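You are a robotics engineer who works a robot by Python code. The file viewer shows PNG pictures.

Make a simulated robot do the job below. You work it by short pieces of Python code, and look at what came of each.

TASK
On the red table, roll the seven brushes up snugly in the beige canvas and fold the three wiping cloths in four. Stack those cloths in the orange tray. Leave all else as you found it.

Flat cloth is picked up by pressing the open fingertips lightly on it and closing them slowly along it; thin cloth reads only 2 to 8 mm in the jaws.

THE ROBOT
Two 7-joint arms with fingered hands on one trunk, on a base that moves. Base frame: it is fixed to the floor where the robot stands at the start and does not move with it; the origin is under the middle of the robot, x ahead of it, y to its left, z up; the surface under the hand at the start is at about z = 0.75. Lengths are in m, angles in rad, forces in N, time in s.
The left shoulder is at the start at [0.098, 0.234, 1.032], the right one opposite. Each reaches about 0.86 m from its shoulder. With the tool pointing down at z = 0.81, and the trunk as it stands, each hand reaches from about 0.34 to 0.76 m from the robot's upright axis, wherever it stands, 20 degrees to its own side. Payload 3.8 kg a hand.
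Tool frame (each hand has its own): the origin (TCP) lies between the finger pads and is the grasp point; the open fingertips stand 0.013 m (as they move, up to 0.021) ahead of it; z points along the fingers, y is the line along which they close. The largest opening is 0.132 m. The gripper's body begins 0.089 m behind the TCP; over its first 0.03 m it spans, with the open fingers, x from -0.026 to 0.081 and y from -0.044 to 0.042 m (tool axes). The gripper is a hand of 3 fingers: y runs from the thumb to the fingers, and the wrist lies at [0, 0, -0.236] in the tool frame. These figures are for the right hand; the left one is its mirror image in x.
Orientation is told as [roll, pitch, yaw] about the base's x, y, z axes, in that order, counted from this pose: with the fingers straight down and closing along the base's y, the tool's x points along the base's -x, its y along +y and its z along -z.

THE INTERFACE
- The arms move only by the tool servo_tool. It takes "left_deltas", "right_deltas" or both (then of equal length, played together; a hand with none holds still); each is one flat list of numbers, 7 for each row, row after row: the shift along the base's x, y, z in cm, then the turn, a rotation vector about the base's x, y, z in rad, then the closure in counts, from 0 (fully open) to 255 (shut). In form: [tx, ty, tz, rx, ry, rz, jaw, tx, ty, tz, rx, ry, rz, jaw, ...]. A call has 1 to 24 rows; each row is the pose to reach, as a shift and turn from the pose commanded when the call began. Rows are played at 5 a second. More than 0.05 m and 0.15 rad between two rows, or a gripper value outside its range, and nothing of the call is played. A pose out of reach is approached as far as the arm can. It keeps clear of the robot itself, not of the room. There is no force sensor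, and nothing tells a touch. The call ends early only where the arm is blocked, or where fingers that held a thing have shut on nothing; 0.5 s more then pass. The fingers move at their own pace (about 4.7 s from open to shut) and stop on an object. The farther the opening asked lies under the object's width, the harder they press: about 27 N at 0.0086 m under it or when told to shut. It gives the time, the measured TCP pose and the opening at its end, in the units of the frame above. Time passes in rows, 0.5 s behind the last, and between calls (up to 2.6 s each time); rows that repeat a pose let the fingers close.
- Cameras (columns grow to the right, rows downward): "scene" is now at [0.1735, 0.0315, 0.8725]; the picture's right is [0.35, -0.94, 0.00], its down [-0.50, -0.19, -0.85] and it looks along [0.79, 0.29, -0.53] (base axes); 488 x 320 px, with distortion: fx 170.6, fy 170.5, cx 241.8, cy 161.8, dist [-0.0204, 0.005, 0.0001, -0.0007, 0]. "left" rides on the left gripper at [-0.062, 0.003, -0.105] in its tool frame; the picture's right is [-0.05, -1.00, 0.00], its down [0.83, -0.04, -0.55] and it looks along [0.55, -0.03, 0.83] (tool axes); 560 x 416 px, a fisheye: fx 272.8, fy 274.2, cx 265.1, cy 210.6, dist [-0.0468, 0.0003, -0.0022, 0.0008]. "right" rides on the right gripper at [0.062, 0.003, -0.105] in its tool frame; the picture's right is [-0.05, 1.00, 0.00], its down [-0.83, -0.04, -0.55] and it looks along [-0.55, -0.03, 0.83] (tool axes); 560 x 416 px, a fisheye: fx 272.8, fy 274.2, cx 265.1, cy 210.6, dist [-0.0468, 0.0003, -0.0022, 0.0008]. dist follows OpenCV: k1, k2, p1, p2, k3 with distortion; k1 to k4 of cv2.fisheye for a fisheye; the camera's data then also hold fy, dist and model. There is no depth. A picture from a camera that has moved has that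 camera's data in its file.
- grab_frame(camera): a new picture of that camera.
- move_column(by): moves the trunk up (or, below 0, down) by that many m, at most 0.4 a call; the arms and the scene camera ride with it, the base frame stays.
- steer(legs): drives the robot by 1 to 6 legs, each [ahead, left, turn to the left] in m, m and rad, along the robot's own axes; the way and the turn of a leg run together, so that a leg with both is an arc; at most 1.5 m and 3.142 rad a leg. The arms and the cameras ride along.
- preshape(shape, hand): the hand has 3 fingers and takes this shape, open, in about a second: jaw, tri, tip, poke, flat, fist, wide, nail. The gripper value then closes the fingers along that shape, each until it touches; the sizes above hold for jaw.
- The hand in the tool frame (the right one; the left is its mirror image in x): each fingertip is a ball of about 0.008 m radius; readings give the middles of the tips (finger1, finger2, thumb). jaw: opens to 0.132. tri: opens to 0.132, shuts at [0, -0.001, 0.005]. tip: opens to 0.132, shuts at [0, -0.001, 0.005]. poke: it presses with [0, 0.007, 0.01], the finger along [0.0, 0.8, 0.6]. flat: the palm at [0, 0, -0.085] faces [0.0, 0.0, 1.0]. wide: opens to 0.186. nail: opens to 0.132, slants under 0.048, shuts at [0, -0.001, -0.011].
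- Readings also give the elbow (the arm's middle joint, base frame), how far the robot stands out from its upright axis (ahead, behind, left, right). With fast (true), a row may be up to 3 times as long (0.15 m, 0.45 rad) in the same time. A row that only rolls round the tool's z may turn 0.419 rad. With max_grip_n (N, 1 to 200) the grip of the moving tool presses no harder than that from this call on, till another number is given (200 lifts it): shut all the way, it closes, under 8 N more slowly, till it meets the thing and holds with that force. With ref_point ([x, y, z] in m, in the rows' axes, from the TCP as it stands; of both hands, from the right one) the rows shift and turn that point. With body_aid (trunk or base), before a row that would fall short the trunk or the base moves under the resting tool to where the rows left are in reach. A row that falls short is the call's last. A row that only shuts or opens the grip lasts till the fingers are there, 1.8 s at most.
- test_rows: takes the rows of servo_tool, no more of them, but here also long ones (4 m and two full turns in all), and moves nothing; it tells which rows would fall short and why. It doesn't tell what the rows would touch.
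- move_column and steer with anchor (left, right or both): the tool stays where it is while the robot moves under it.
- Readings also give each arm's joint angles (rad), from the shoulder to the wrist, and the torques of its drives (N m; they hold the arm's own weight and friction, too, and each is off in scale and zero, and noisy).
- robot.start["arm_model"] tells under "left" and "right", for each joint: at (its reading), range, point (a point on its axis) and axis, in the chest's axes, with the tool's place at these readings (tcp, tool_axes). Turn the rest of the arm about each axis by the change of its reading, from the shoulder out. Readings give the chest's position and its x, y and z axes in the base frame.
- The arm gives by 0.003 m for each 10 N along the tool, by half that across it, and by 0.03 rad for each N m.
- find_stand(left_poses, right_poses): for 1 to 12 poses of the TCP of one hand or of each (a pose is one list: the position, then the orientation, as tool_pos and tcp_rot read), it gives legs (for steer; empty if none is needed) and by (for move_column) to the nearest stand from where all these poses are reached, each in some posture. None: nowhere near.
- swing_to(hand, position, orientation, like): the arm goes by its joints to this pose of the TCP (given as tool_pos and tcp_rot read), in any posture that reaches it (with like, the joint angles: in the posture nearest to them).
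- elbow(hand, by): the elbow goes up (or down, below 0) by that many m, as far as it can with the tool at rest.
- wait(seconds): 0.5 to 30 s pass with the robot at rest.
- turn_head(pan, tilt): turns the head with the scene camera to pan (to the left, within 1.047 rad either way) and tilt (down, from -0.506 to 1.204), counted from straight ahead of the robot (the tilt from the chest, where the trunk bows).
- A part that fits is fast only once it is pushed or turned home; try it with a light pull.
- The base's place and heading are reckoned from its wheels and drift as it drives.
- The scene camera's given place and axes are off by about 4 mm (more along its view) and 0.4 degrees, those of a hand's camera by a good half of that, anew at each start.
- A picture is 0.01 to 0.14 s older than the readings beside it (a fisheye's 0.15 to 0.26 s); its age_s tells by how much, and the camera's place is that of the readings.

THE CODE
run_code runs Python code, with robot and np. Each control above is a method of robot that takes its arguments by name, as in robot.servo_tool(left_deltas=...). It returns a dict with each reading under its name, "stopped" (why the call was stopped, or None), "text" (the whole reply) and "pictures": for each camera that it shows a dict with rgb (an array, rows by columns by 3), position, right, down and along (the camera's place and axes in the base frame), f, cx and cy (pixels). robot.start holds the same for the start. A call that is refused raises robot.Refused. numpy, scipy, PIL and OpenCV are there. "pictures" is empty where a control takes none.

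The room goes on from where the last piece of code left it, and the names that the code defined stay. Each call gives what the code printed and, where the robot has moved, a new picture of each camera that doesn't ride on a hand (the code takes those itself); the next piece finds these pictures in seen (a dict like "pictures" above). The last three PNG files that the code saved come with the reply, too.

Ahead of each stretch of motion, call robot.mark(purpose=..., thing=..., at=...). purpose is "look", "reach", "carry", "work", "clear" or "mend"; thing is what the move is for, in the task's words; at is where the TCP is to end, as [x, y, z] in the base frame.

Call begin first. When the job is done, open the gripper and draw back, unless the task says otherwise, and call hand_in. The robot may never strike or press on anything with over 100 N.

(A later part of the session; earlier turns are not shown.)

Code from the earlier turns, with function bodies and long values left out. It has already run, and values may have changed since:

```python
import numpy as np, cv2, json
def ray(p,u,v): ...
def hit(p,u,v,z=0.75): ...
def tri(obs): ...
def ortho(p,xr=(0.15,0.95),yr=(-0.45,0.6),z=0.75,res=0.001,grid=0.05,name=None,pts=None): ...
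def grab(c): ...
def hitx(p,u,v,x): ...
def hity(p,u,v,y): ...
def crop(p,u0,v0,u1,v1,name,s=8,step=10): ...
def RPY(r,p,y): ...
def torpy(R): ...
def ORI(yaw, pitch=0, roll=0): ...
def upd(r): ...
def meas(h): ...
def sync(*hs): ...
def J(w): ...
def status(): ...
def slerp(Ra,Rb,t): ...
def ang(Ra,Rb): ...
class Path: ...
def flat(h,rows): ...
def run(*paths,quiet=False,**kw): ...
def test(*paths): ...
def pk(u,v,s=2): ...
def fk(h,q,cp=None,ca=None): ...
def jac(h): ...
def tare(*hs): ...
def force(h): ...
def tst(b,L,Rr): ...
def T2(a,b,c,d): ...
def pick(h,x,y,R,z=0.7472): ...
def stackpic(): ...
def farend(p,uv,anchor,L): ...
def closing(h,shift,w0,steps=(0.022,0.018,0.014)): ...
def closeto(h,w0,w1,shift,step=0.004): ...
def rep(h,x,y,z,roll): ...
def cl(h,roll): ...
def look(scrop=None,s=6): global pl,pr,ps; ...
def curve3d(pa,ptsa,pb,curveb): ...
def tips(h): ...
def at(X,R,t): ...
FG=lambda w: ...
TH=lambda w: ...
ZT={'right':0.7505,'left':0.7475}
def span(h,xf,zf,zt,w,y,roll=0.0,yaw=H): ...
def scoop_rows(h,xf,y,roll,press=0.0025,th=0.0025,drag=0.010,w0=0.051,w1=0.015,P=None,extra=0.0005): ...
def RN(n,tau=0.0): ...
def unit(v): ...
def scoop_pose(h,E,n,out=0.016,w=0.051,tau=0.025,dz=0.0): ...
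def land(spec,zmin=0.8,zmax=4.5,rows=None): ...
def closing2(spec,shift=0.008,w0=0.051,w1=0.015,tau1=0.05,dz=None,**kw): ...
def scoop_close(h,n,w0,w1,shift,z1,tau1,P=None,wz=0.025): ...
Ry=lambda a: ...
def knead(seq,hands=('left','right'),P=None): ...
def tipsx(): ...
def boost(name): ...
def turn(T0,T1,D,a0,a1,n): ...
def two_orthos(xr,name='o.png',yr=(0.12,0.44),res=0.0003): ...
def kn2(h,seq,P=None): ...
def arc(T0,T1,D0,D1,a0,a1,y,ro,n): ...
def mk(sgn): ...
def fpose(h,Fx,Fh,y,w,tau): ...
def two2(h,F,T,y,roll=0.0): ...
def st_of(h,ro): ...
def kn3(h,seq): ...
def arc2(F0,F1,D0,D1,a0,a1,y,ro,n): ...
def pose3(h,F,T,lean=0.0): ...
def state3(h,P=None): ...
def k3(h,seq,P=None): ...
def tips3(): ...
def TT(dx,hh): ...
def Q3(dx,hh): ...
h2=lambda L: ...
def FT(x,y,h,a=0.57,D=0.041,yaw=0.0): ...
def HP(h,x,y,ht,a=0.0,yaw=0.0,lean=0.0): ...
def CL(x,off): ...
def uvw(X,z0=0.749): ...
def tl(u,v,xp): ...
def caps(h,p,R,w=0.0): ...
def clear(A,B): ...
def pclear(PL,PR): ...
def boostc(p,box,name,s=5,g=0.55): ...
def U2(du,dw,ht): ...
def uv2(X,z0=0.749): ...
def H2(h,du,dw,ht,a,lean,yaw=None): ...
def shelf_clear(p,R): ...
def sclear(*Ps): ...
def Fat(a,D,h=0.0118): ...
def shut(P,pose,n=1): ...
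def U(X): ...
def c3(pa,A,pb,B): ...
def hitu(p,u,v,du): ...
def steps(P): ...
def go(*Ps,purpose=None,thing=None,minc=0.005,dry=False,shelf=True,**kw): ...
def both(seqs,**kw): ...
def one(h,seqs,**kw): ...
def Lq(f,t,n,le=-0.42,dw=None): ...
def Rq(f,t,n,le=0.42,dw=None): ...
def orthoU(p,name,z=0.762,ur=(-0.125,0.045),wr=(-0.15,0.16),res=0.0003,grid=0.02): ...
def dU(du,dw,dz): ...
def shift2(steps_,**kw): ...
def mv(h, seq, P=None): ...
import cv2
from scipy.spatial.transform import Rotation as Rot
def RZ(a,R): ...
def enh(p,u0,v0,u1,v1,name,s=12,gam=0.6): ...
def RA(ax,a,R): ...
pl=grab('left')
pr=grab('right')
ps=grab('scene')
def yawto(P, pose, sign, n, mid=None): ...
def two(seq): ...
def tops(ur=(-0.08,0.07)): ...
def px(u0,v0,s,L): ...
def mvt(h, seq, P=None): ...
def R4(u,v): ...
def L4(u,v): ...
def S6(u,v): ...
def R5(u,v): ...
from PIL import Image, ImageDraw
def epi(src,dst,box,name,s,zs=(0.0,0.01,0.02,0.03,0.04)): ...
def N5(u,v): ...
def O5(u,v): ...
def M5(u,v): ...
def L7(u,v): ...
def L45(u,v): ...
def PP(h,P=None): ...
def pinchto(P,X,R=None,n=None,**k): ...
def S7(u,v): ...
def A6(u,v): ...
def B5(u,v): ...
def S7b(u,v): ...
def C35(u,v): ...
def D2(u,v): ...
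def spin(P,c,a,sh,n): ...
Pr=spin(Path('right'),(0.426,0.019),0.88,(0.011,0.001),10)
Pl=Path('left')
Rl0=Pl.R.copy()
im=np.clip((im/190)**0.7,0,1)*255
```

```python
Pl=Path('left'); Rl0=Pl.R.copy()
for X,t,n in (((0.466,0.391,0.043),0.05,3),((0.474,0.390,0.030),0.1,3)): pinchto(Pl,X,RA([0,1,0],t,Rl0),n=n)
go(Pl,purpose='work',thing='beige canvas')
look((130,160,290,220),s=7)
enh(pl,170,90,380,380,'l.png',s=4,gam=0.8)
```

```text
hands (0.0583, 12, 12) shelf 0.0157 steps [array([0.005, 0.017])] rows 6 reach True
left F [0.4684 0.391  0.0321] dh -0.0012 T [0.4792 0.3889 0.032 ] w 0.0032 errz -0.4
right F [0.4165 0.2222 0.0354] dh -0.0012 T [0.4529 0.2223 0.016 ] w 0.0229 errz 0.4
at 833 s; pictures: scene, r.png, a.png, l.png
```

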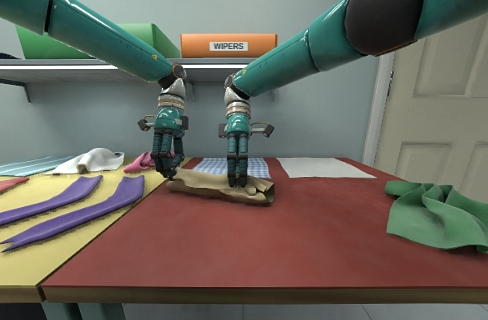

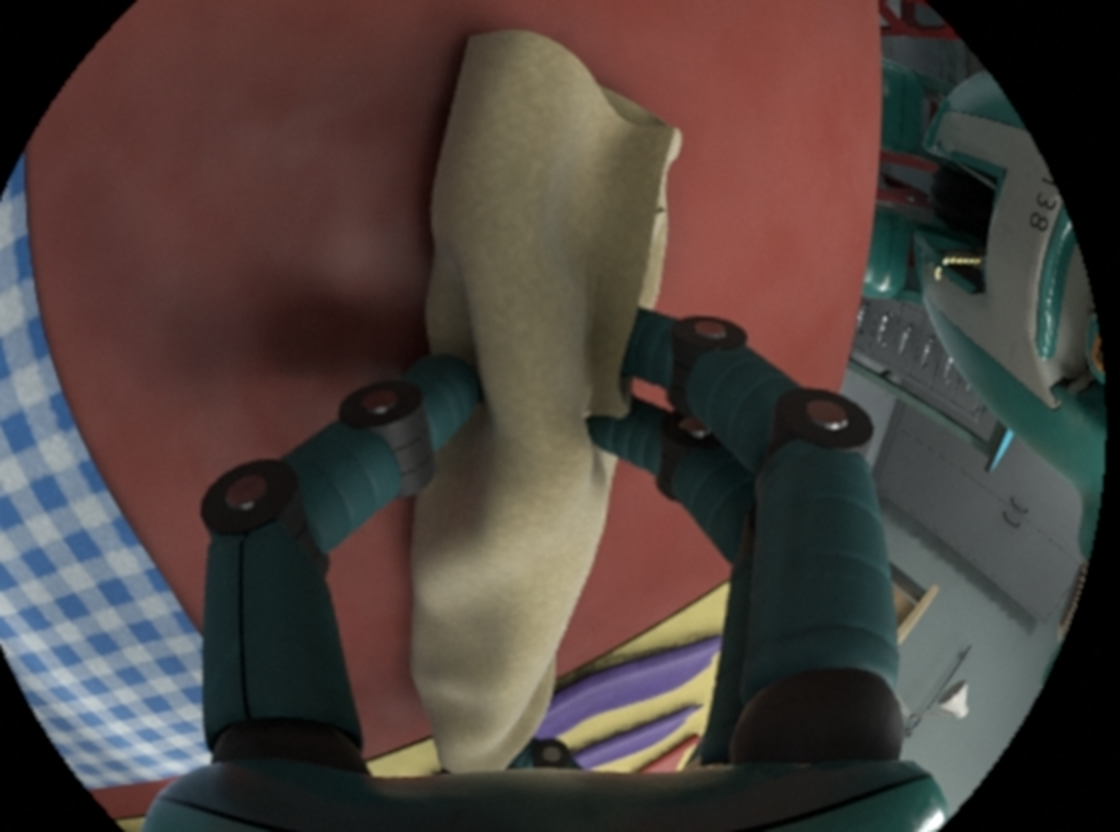

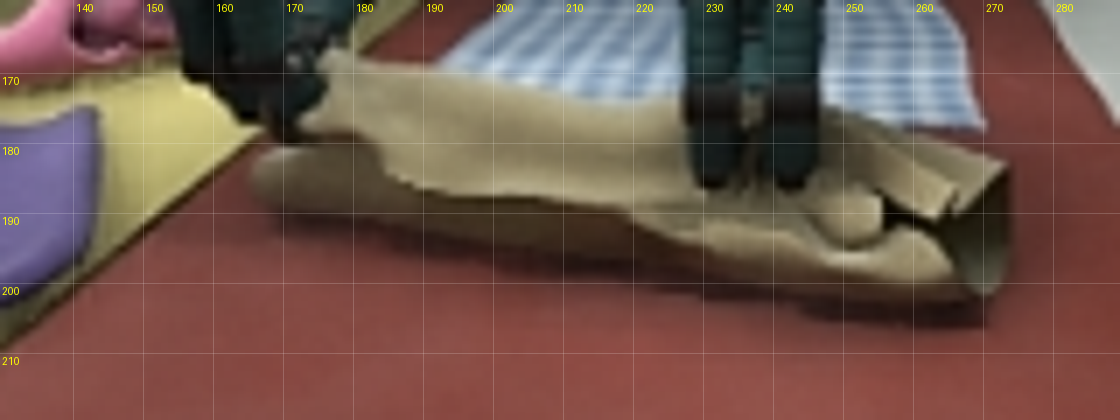

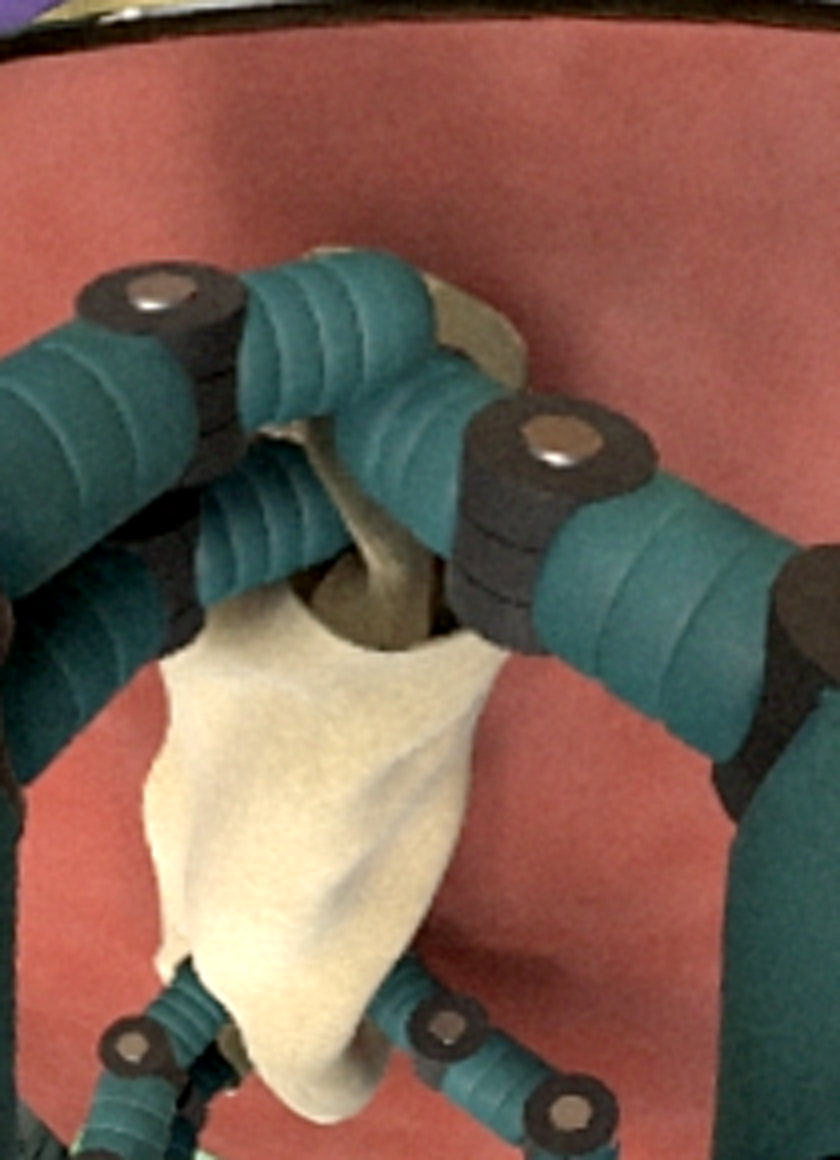

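```python
P=Path('right'); print(state3('right').round(4))
P.to(*pose3('right',(0.408,0.222,0.036),(0.461,0.222,0.016),0.0),n=1)
k3('right',[((0.400,0.222,0.036),(0.468,0.222,0.019),0.0,3),((0.384,0.222,0.041),(0.476,0.222,0.032),0.0,3),((0.382,0.222,0.066),(0.474,0.222,0.064),0.0,3)],P)
go(P,purpose='clear',thing='beige canvas')
look((130,160,290,220),s=7)
```

```text
[0.4087 0.222  0.0394 0.4618 0.222  0.012  0.    ]
hands (0.0598, 12, 12) shelf 0.0329 steps [array([0.01 , 0.114])] rows 10 reach True
left F [0.4692 0.3912 0.0323] dh -0.0015 T [0.4793 0.3891 0.0321] w 0.0032 errz -0.3
right F [0.3825 0.2218 0.0655] dh 0.0002 T [0.4732 0.2223 0.0637] w 0.0751 errz -0.1
at 836 s; pictures: scene, r.png, l.png, a.png
```

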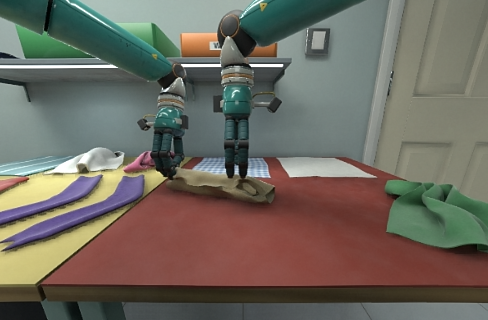

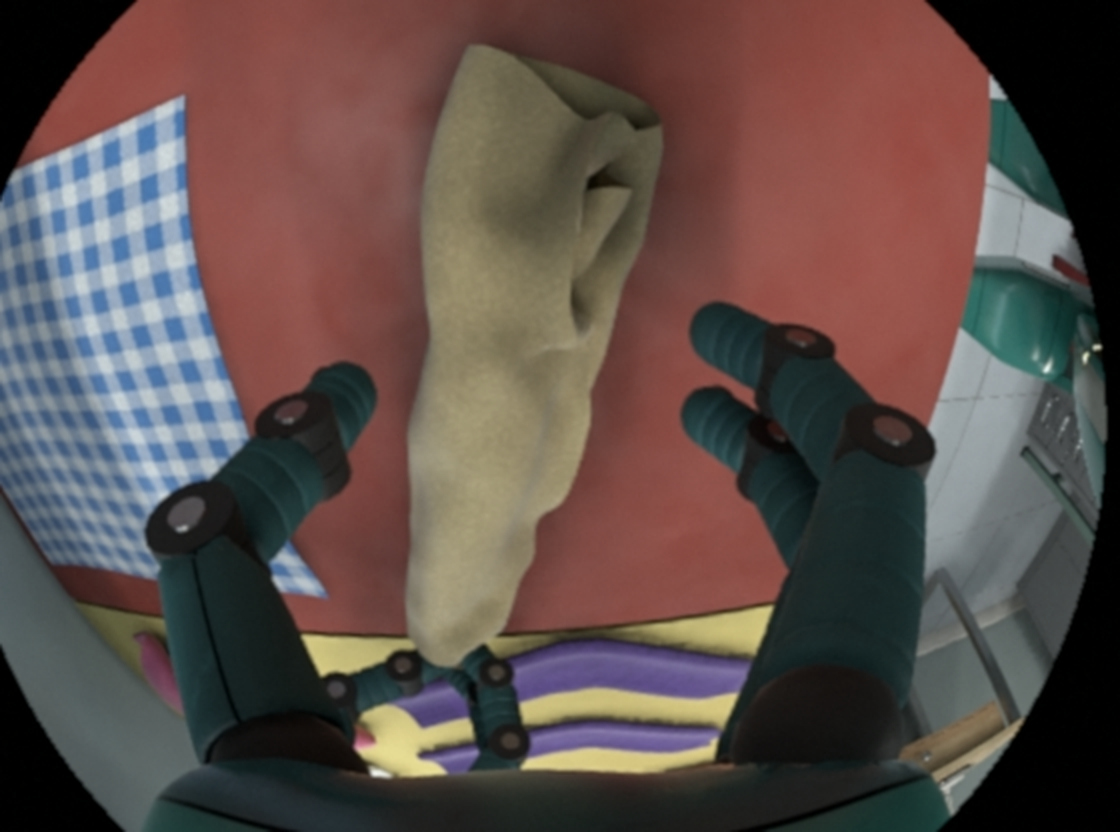

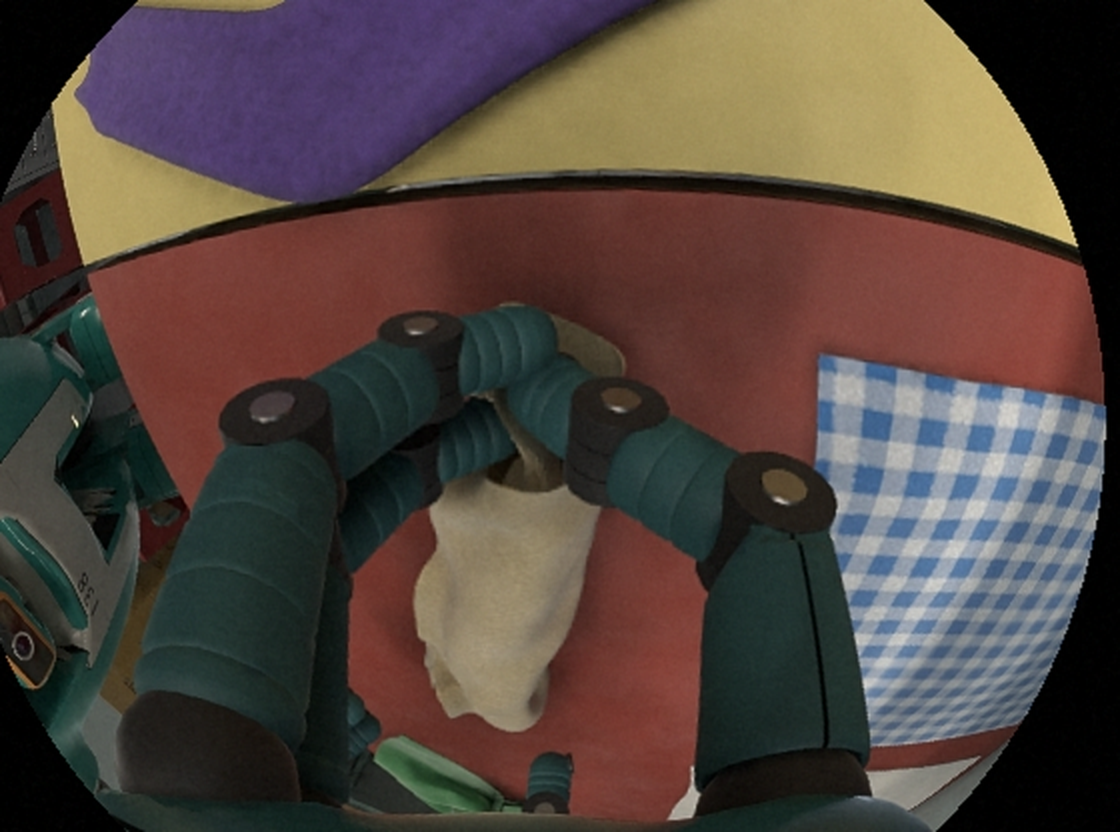

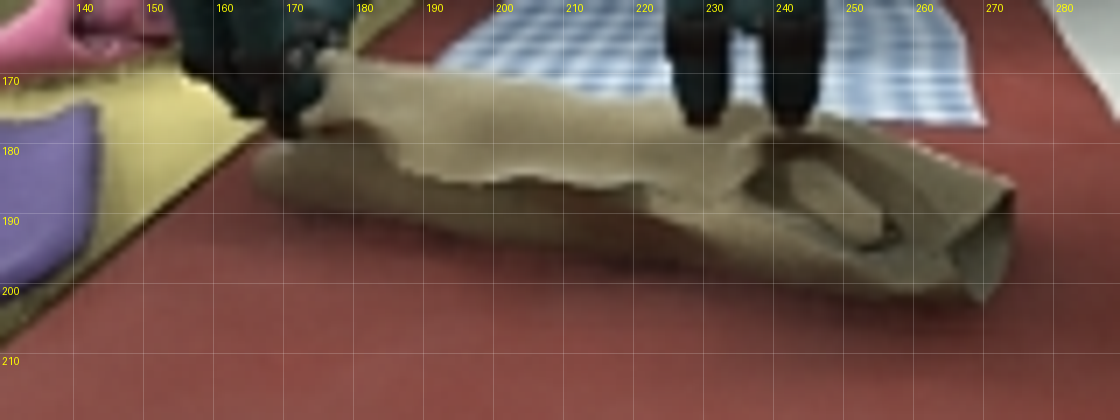

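```python
P=Path('left'); Ra=P.R.copy(); c=PP('left')
P.to(P.p+[0.002,0,-0.001],j=J(0.012),n=1).hold(1)
P.to(P.p+[0.002,0.012,0.002],j=J(0.022),n=2)
P.to(P.p+[-0.004,0.012,0.022],RA([0,1,0],-0.15,Ra),J(0.035),n=3)
P.to(P.p+[-0.010,-0.005,0.025],RA([0,1,0],-0.3,Ra),J(0.06),n=3)
go(P,purpose='clear',thing='beige canvas')
look((130,160,290,220),s=7)
ortho(pr,xr=(0.37,0.51),yr=(0.11,0.42),z=0.77,res=0.0003,grid=0.02,name='r.png')
enh(pl,190,110,370,370,'l.png',s=4,gam=0.8)
```

```text
hands (0.0791, 12, 12) shelf 0.0121 steps [array([0.009, 0.05 ])] rows 10 reach True
left F [0.4272 0.4139 0.0767] dh 0.0001 T [0.5013 0.4013 0.079 ] w 0.0587 errz -0.3
right F [0.3824 0.2218 0.0656] dh 0.0002 T [0.4731 0.2224 0.0637] w 0.0751 errz -0.1
at 838 s; pictures: scene, a.png, r.png, l.png
```

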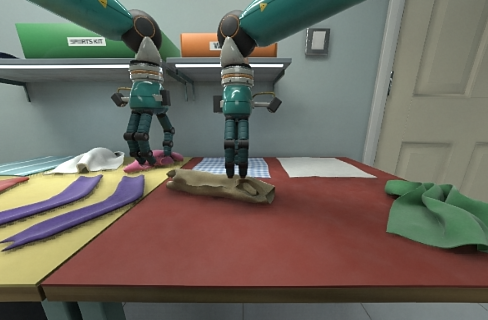

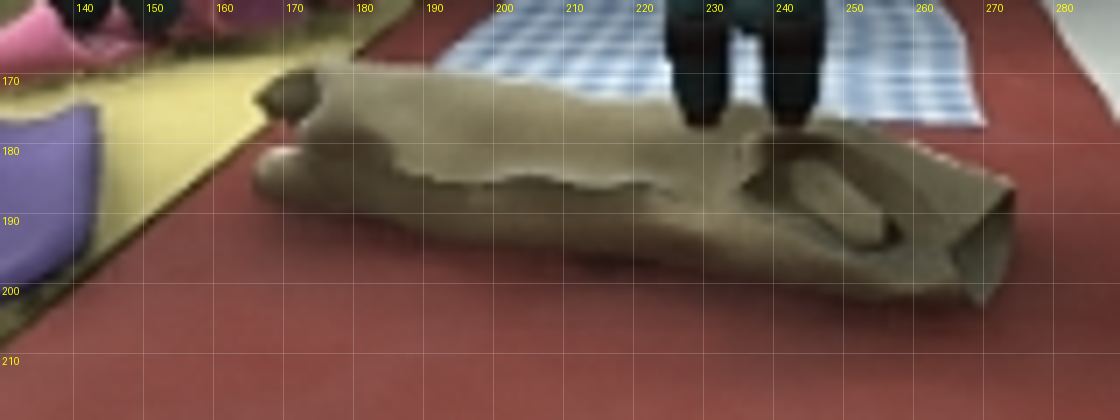

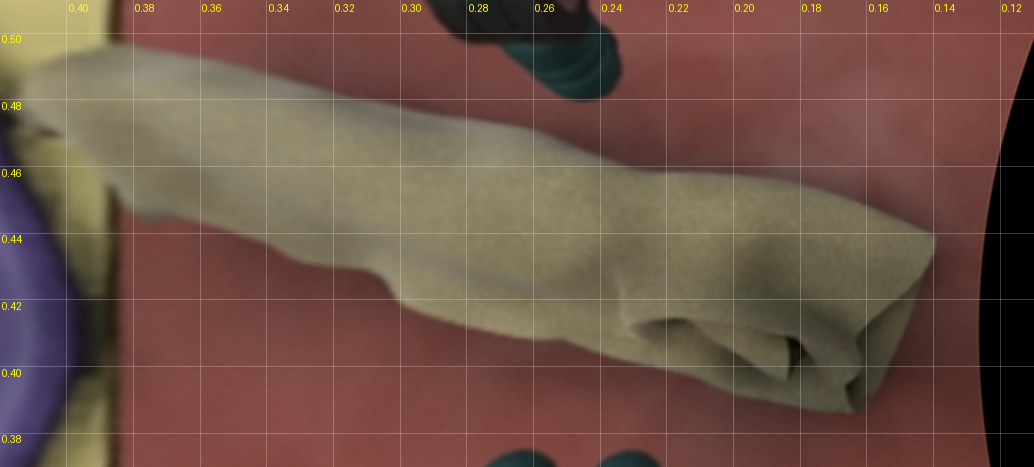

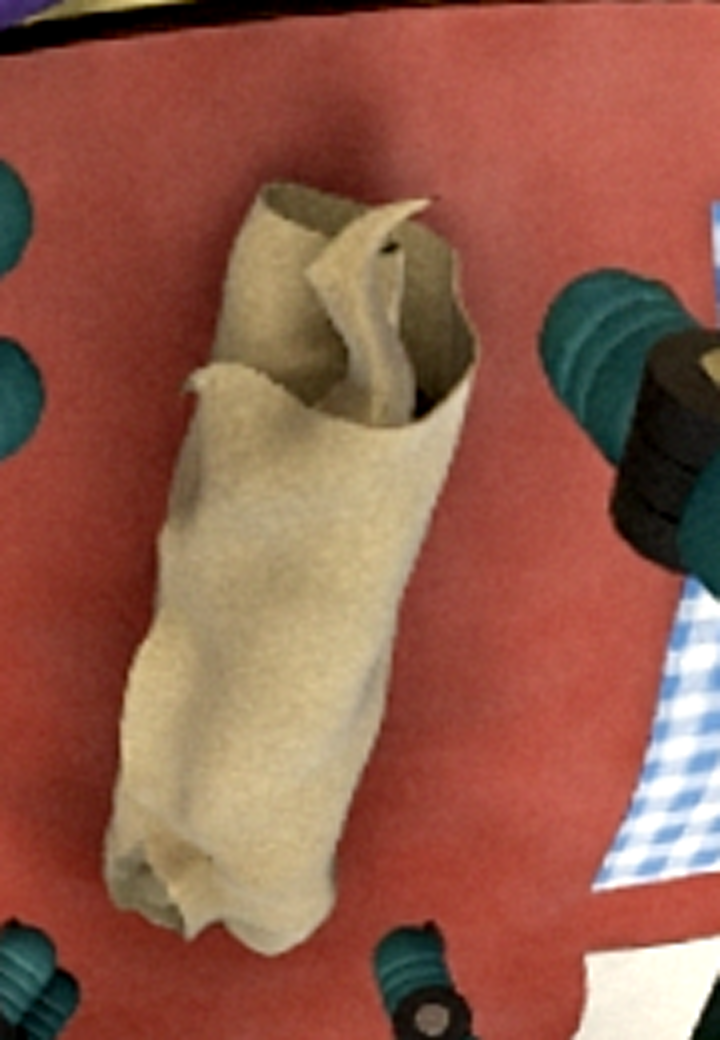

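```python
def stn(c,u,f,hf,t,ht):
    c=np.array(c,float); u=unit(np.array(u,float))
    return (*(c+f*u),hf),(*(c+t*u),ht)
LN={'left':0.11,'right':-0.11}
u=(0.975,-0.22); C={'right':(0.431,0.222),'left':(0.455,0.322)}
Ps=[]
for h in ('left','right'):
    P=Path(h); F,T=stn(C[h],u,-0.046,0.042,0.040,0.066)
    P.to(*pose3(h,F,T,LN[h]),n=5)
    k3(h,[(*stn(C[h],u,-0.044,0.0105,0.036,0.048),LN[h],4),(*stn(C[h],u,-0.029,0.0100,0.024,0.038),LN[h],6)],P); P.hold(2)
    Ps.append(P)
go(*Ps,purpose='reach',thing='beige canvas',max_grip_n=3)
look((130,160,290,220),s=7)
```

```text
hands (0.0176, 12, 12) shelf 0.0938 steps [array([0.018, 0.054]), array([0.006, 0.075])] rows 17 reach True
left F [0.4264 0.328  0.0113] dh -0.0029 T [0.4742 0.3177 0.0365] w 0.0403 errz 0.4
right F [0.4035 0.2278 0.0109] dh -0.0015 T [0.4513 0.2176 0.037 ] w 0.0409 errz -0.3
at 842 s; pictures: scene, r.png, l.png, a.png
```

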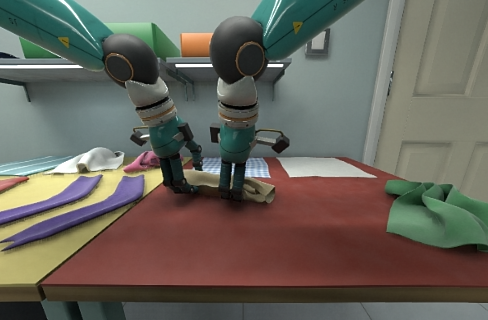

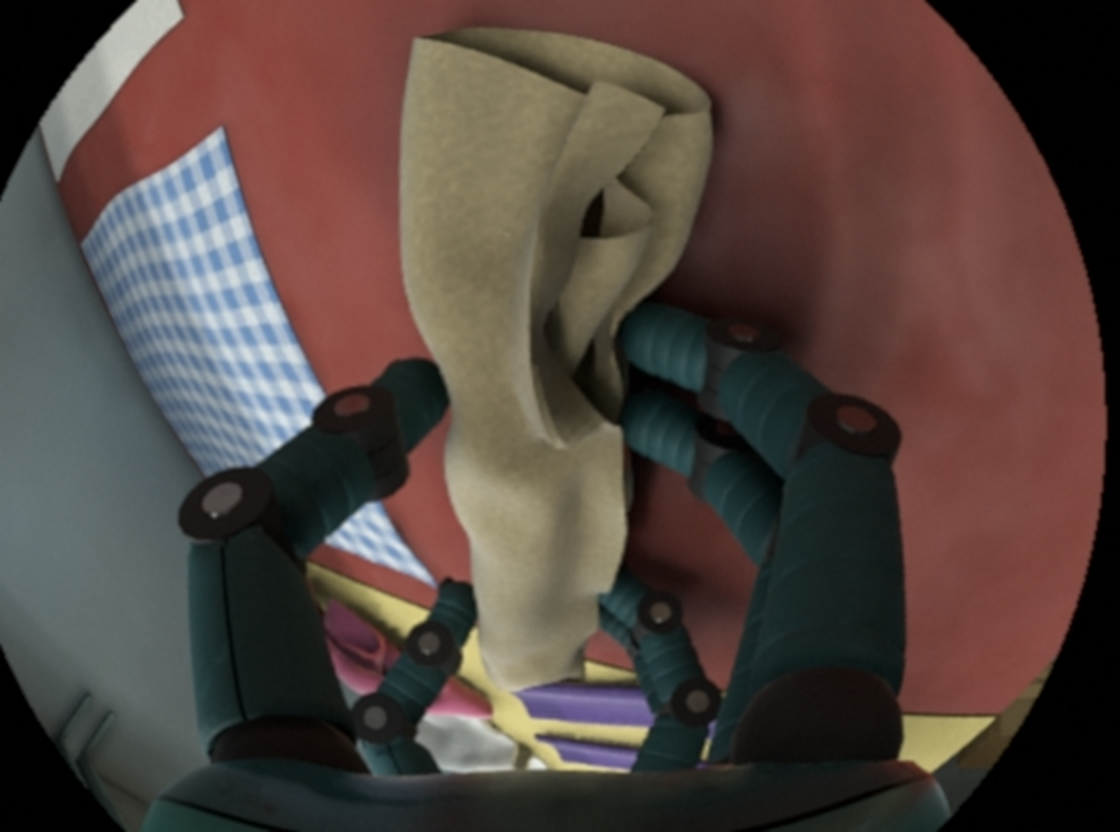

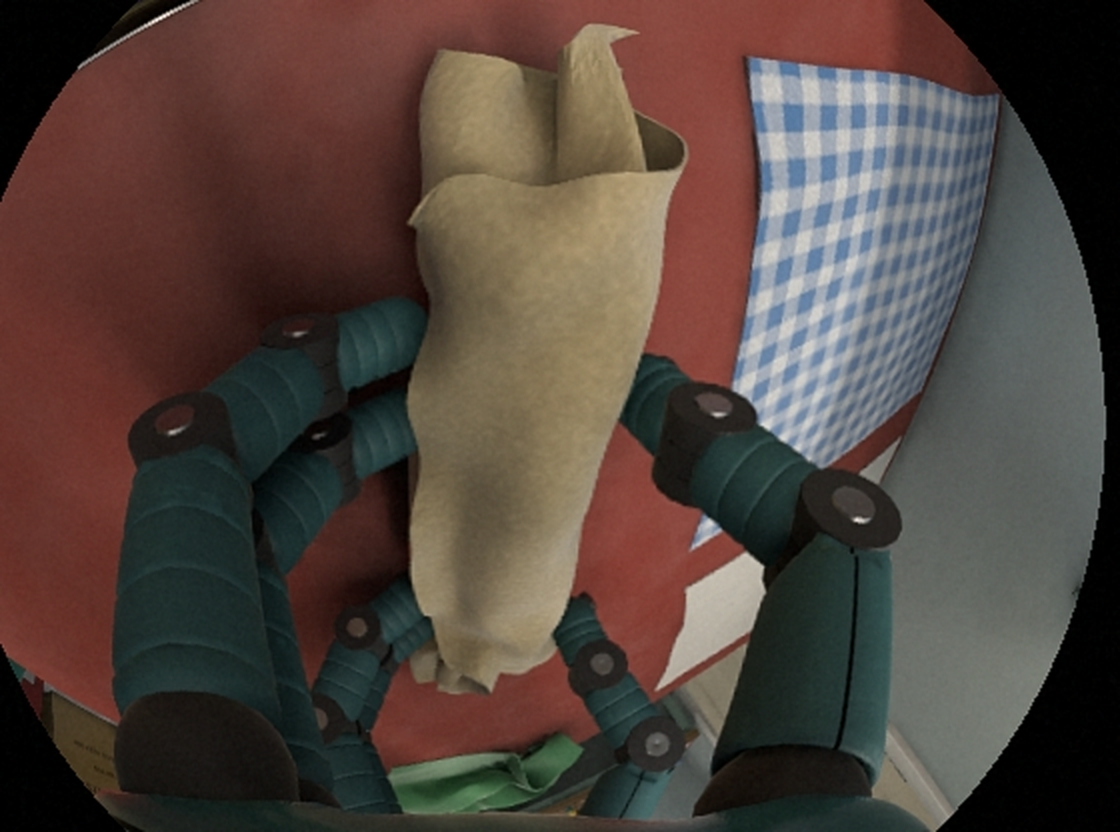

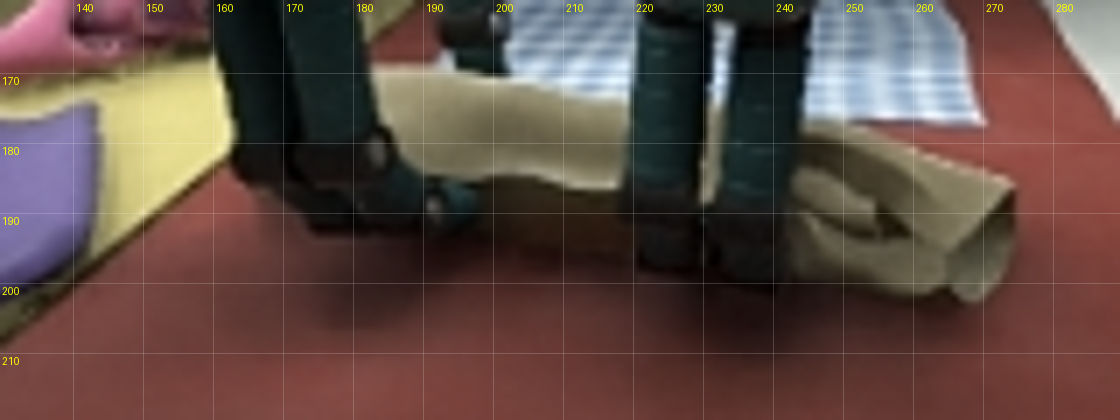

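```python
def stroke(P,c0,c1,u,dyaw,a,n):
    """c0,c1: (x,y,h) roll centre before/after; u: forward direction before"""
    C0=np.array(c0,float)+[0,0,ZT[P.h]]; C1=np.array(c1,float)+[0,0,ZT[P.h]]; ax=unit(np.array([-u[1],u[0],0.0])); p0,Ra=P.p.copy(),P.R.copy()
    for i in range(1,n+1):
        t=i/n; Q=Rot.from_rotvec([0,0,dyaw*t]).as_matrix()@Rot.from_rotvec(ax*a*t).as_matrix()
        P.to(C0+(C1-C0)*t+Q@(p0-C0),Q@Ra,n=1)
    return P
Pl=stroke(Path('left'),(0.451,0.3225,0.021),(0.420,0.325,0.0215),u,0.21,1.0,11)
Pr=stroke(Path('right'),(0.428,0.2225,0.021),(0.418,0.2225,0.0215),u,0.21,1.0,11)
for P in (Pl,Pr): print(state3(P.h,P).round(4))
go(Pl,Pr,purpose='work',thing='beige canvas')
look((130,160,290,220),s=7)
```

```text
[0.3972 0.3257 0.0366 0.4494 0.325  0.0071 0.1445]
[ 0.3947  0.223   0.0374  0.4469  0.2223  0.0079 -0.1445]
hands (0.0194, 12, 12) shelf 0.0375 steps [array([0.002, 0.093]), array([0.001, 0.093])] rows 11 reach True
left F [0.3978 0.325  0.0364] dh -0.0033 T [0.4454 0.3246 0.0089] w 0.0389 errz -0.2
right F [0.396  0.2224 0.0375] dh -0.002 T [0.4441 0.2217 0.0092] w 0.0378 errz 0.0
at 845 s; pictures: scene, r.png, l.png, a.png
```

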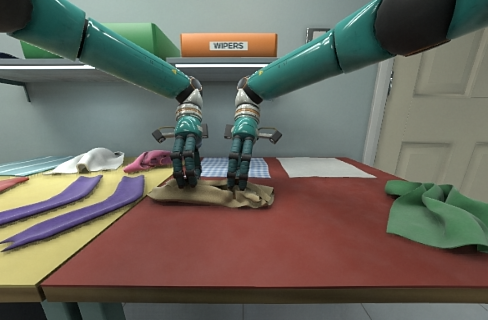

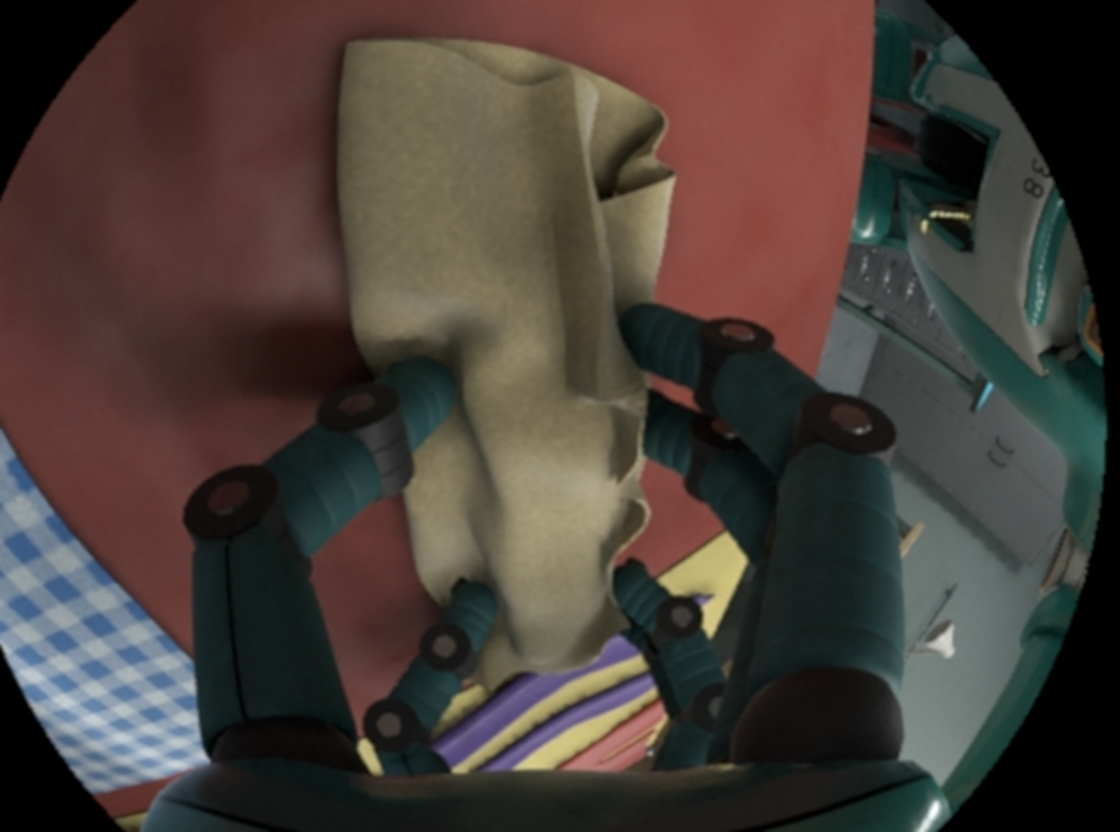

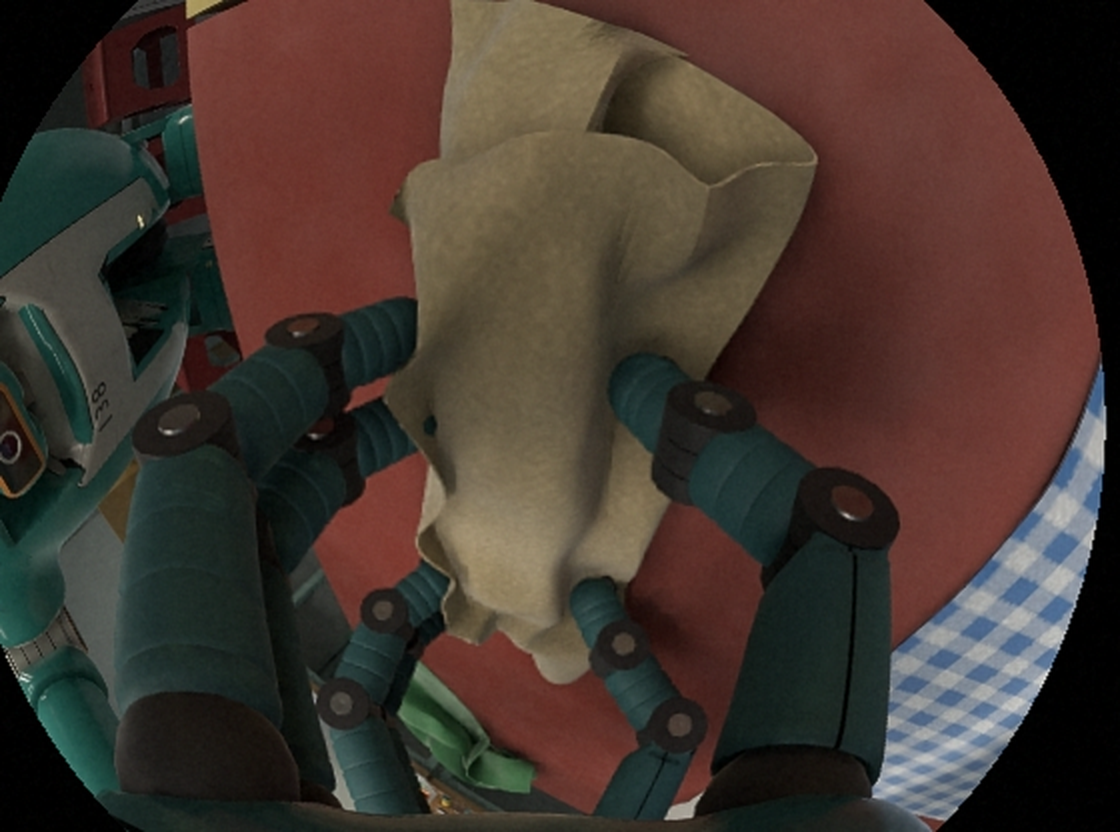

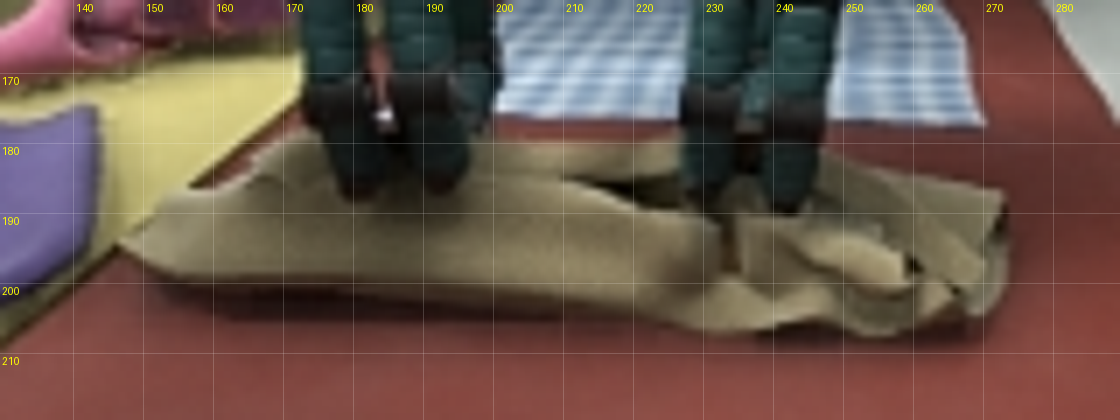

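```python
ortho(pr,xr=(0.36,0.50),yr=(0.11,0.42),z=0.765,res=0.0003,grid=0.02,name='r.png')
ortho(pl,xr=(0.36,0.50),yr=(0.11,0.42),z=0.765,res=0.0003,grid=0.02,name='l.png')
im=ps['rgb'][170:215,140:285].astype(float); im=np.clip((im/190)**0.7,0,1)*255
Image.fromarray(cv2.resize(im.astype(np.uint8),None,fx=7.5,fy=7.5,interpolation=cv2.INTER_CUBIC)).save('a.png')
for u_,v_ in ((120,245),(200,285),(400,295),(600,305),(700,330),(880,335),(990,315)): print(hit(*S7b(u_,v_),0.754).round(3))
```

```text
[0.418 0.417 0.754]
[0.393 0.38  0.754]
[0.387 0.322 0.754]
[0.382 0.266 0.754]
[0.368 0.237 0.754]
[0.365 0.191 0.754]
[0.376 0.16  0.754]
at 845 s; pictures: r.png, l.png, a.png
```

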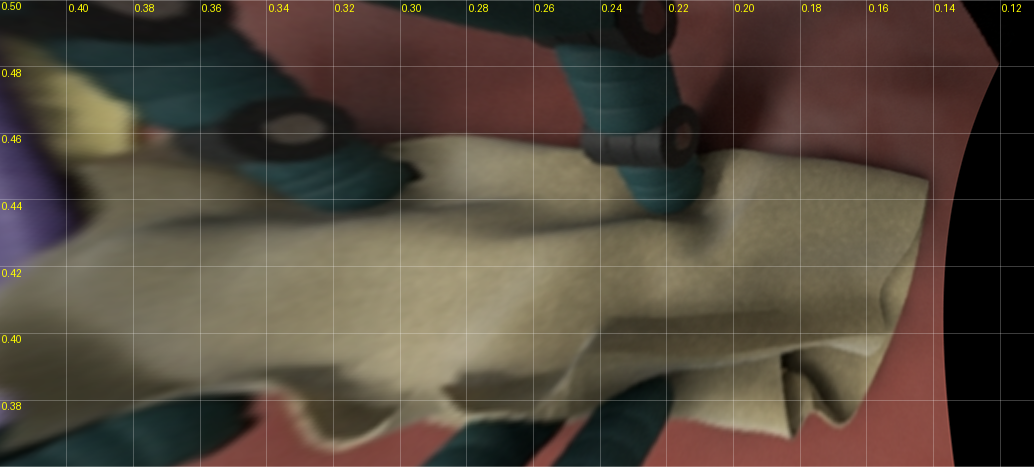

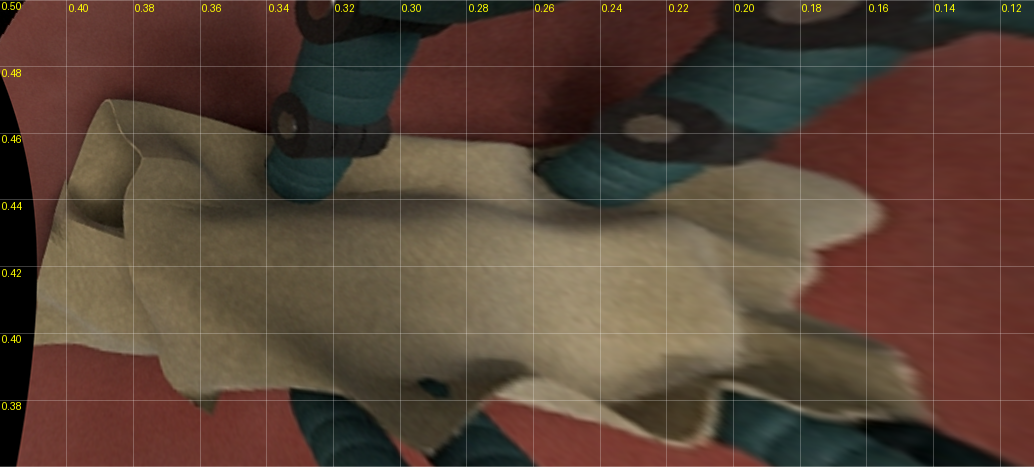

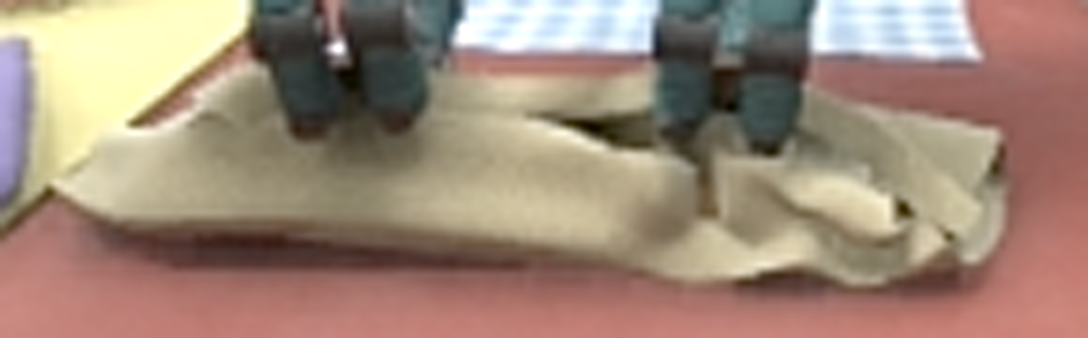

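```python
Ps=[]
for h,y,xr,xf in (('left',0.325,0.390,0.446),('right',0.226,0.384,0.443)):
    L=np.sign(LN[h])*0.12
    P=k3(h,[((xr-0.010,y,0.036),(xf+0.003,y,0.0125),L,2),((xr-0.024,y,0.024),(xf+0.002,y,0.0135),L,3),((xr-0.026,y,0.0095),(xf+0.001,y,0.014),L,2),((xr-0.001,y,0.0092),(xf-0.002,y,0.014),L,6)]); P.hold(2)
    Ps.append(P)
go(*Ps,purpose='mend',thing='beige canvas',max_grip_n=4)
look((130,160,290,220),s=7)
```

```text
hands (0.0154, 12, 12) shelf 0.0458 steps [array([0.005, 0.107]), array([0.006, 0.115])] rows 15 reach True
left F [0.3889 0.325  0.0101] dh -0.0037 T [0.441  0.325  0.0146] w 0.0371 errz 0.3
right F [0.385  0.2258 0.0114] dh -0.0009 T [0.4381 0.2252 0.0159] w 0.0398 errz 1.1
at 849 s; pictures: scene, r.png, l.png, a.png
```

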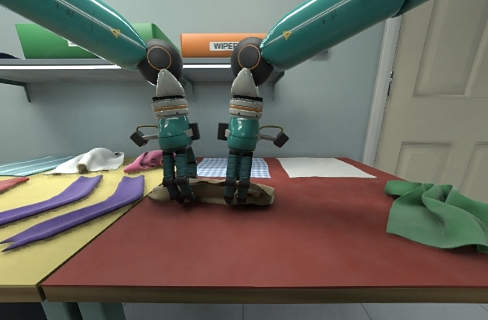

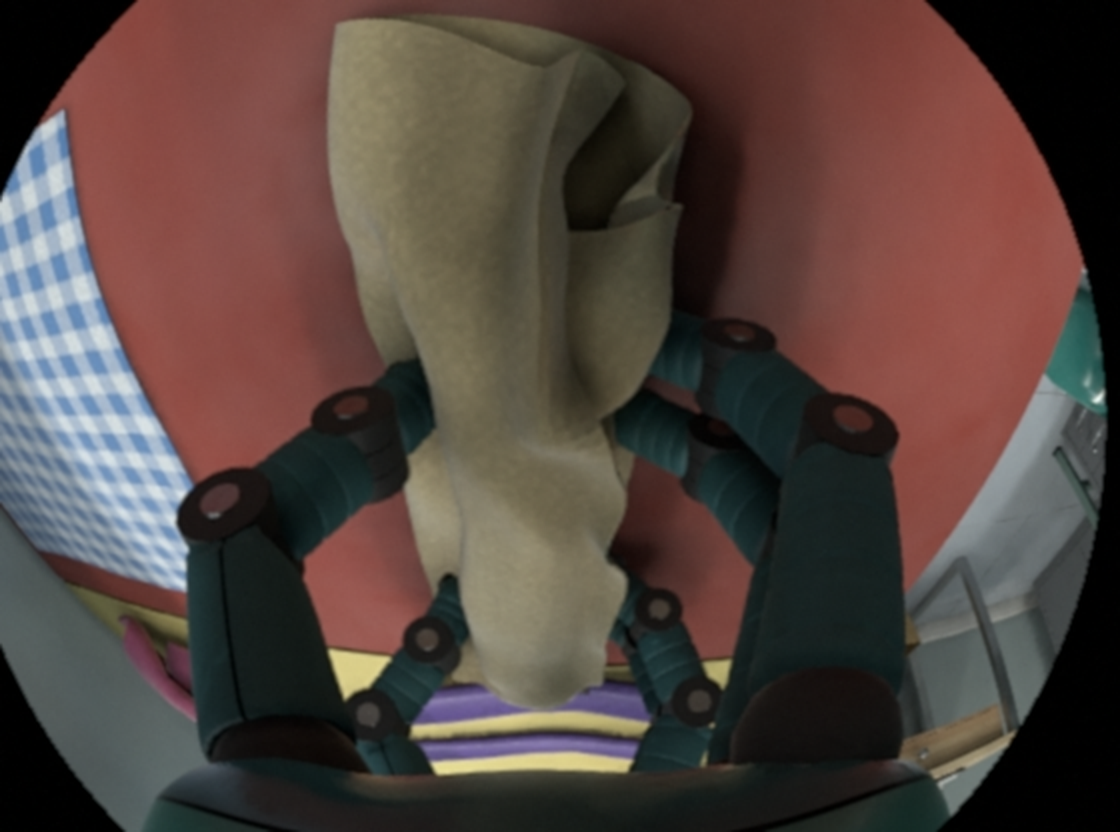

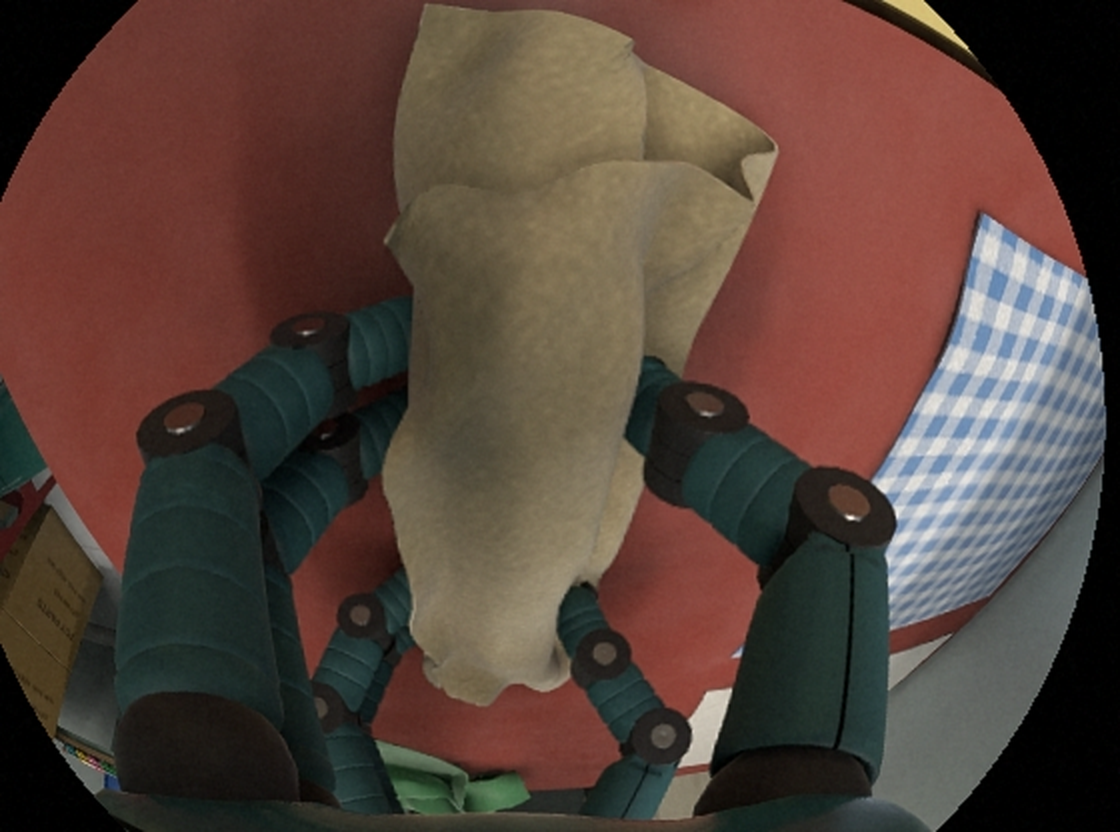

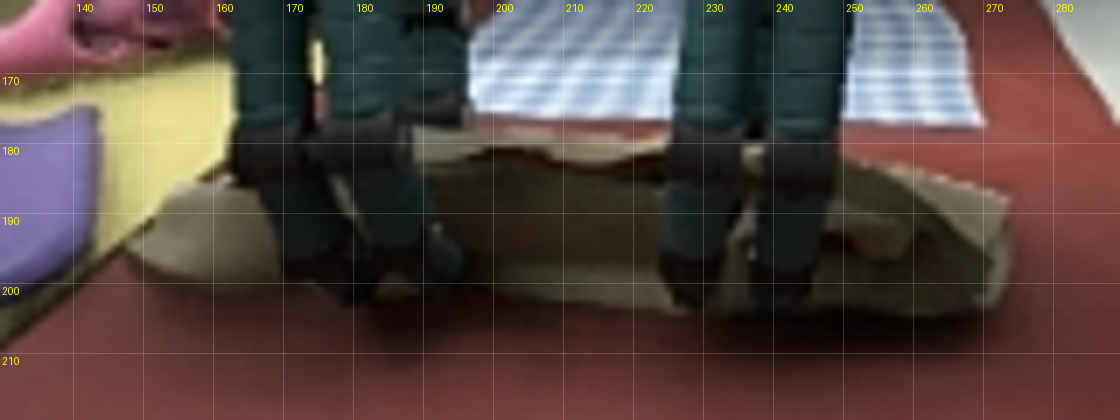

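```python
Ps=[]
for h,y,F0,T0 in (('left',0.325,0.390,0.442),('right',0.226,0.386,0.439)):
    L=np.sign(LN[h])*0.12
    P=k3(h,[((F0+0.001,y,0.0105),(T0,y,0.0145),L,1),((F0+0.010,y,0.023),(T0+0.009,y,0.015),L,4),((F0+0.024,y,0.036),(T0+0.018,y,0.016),L,5)])
    Ps.append(P)
go(*Ps,purpose='work',thing='beige canvas',max_grip_n=5)
look((130,160,290,220),s=7)
```

```text
hands (0.0153, 12, 12) shelf 0.0307 steps [array([0.003, 0.059]), array([0.003, 0.058])] rows 10 reach True
left F [0.4144 0.3251 0.0358] dh -0.0039 T [0.4595 0.3253 0.0162] w 0.0333 errz 0.1
right F [0.4096 0.2258 0.0363] dh -0.0013 T [0.4556 0.2264 0.0163] w 0.0335 errz -0.4
at 852 s; pictures: scene, r.png, l.png, a.png
```

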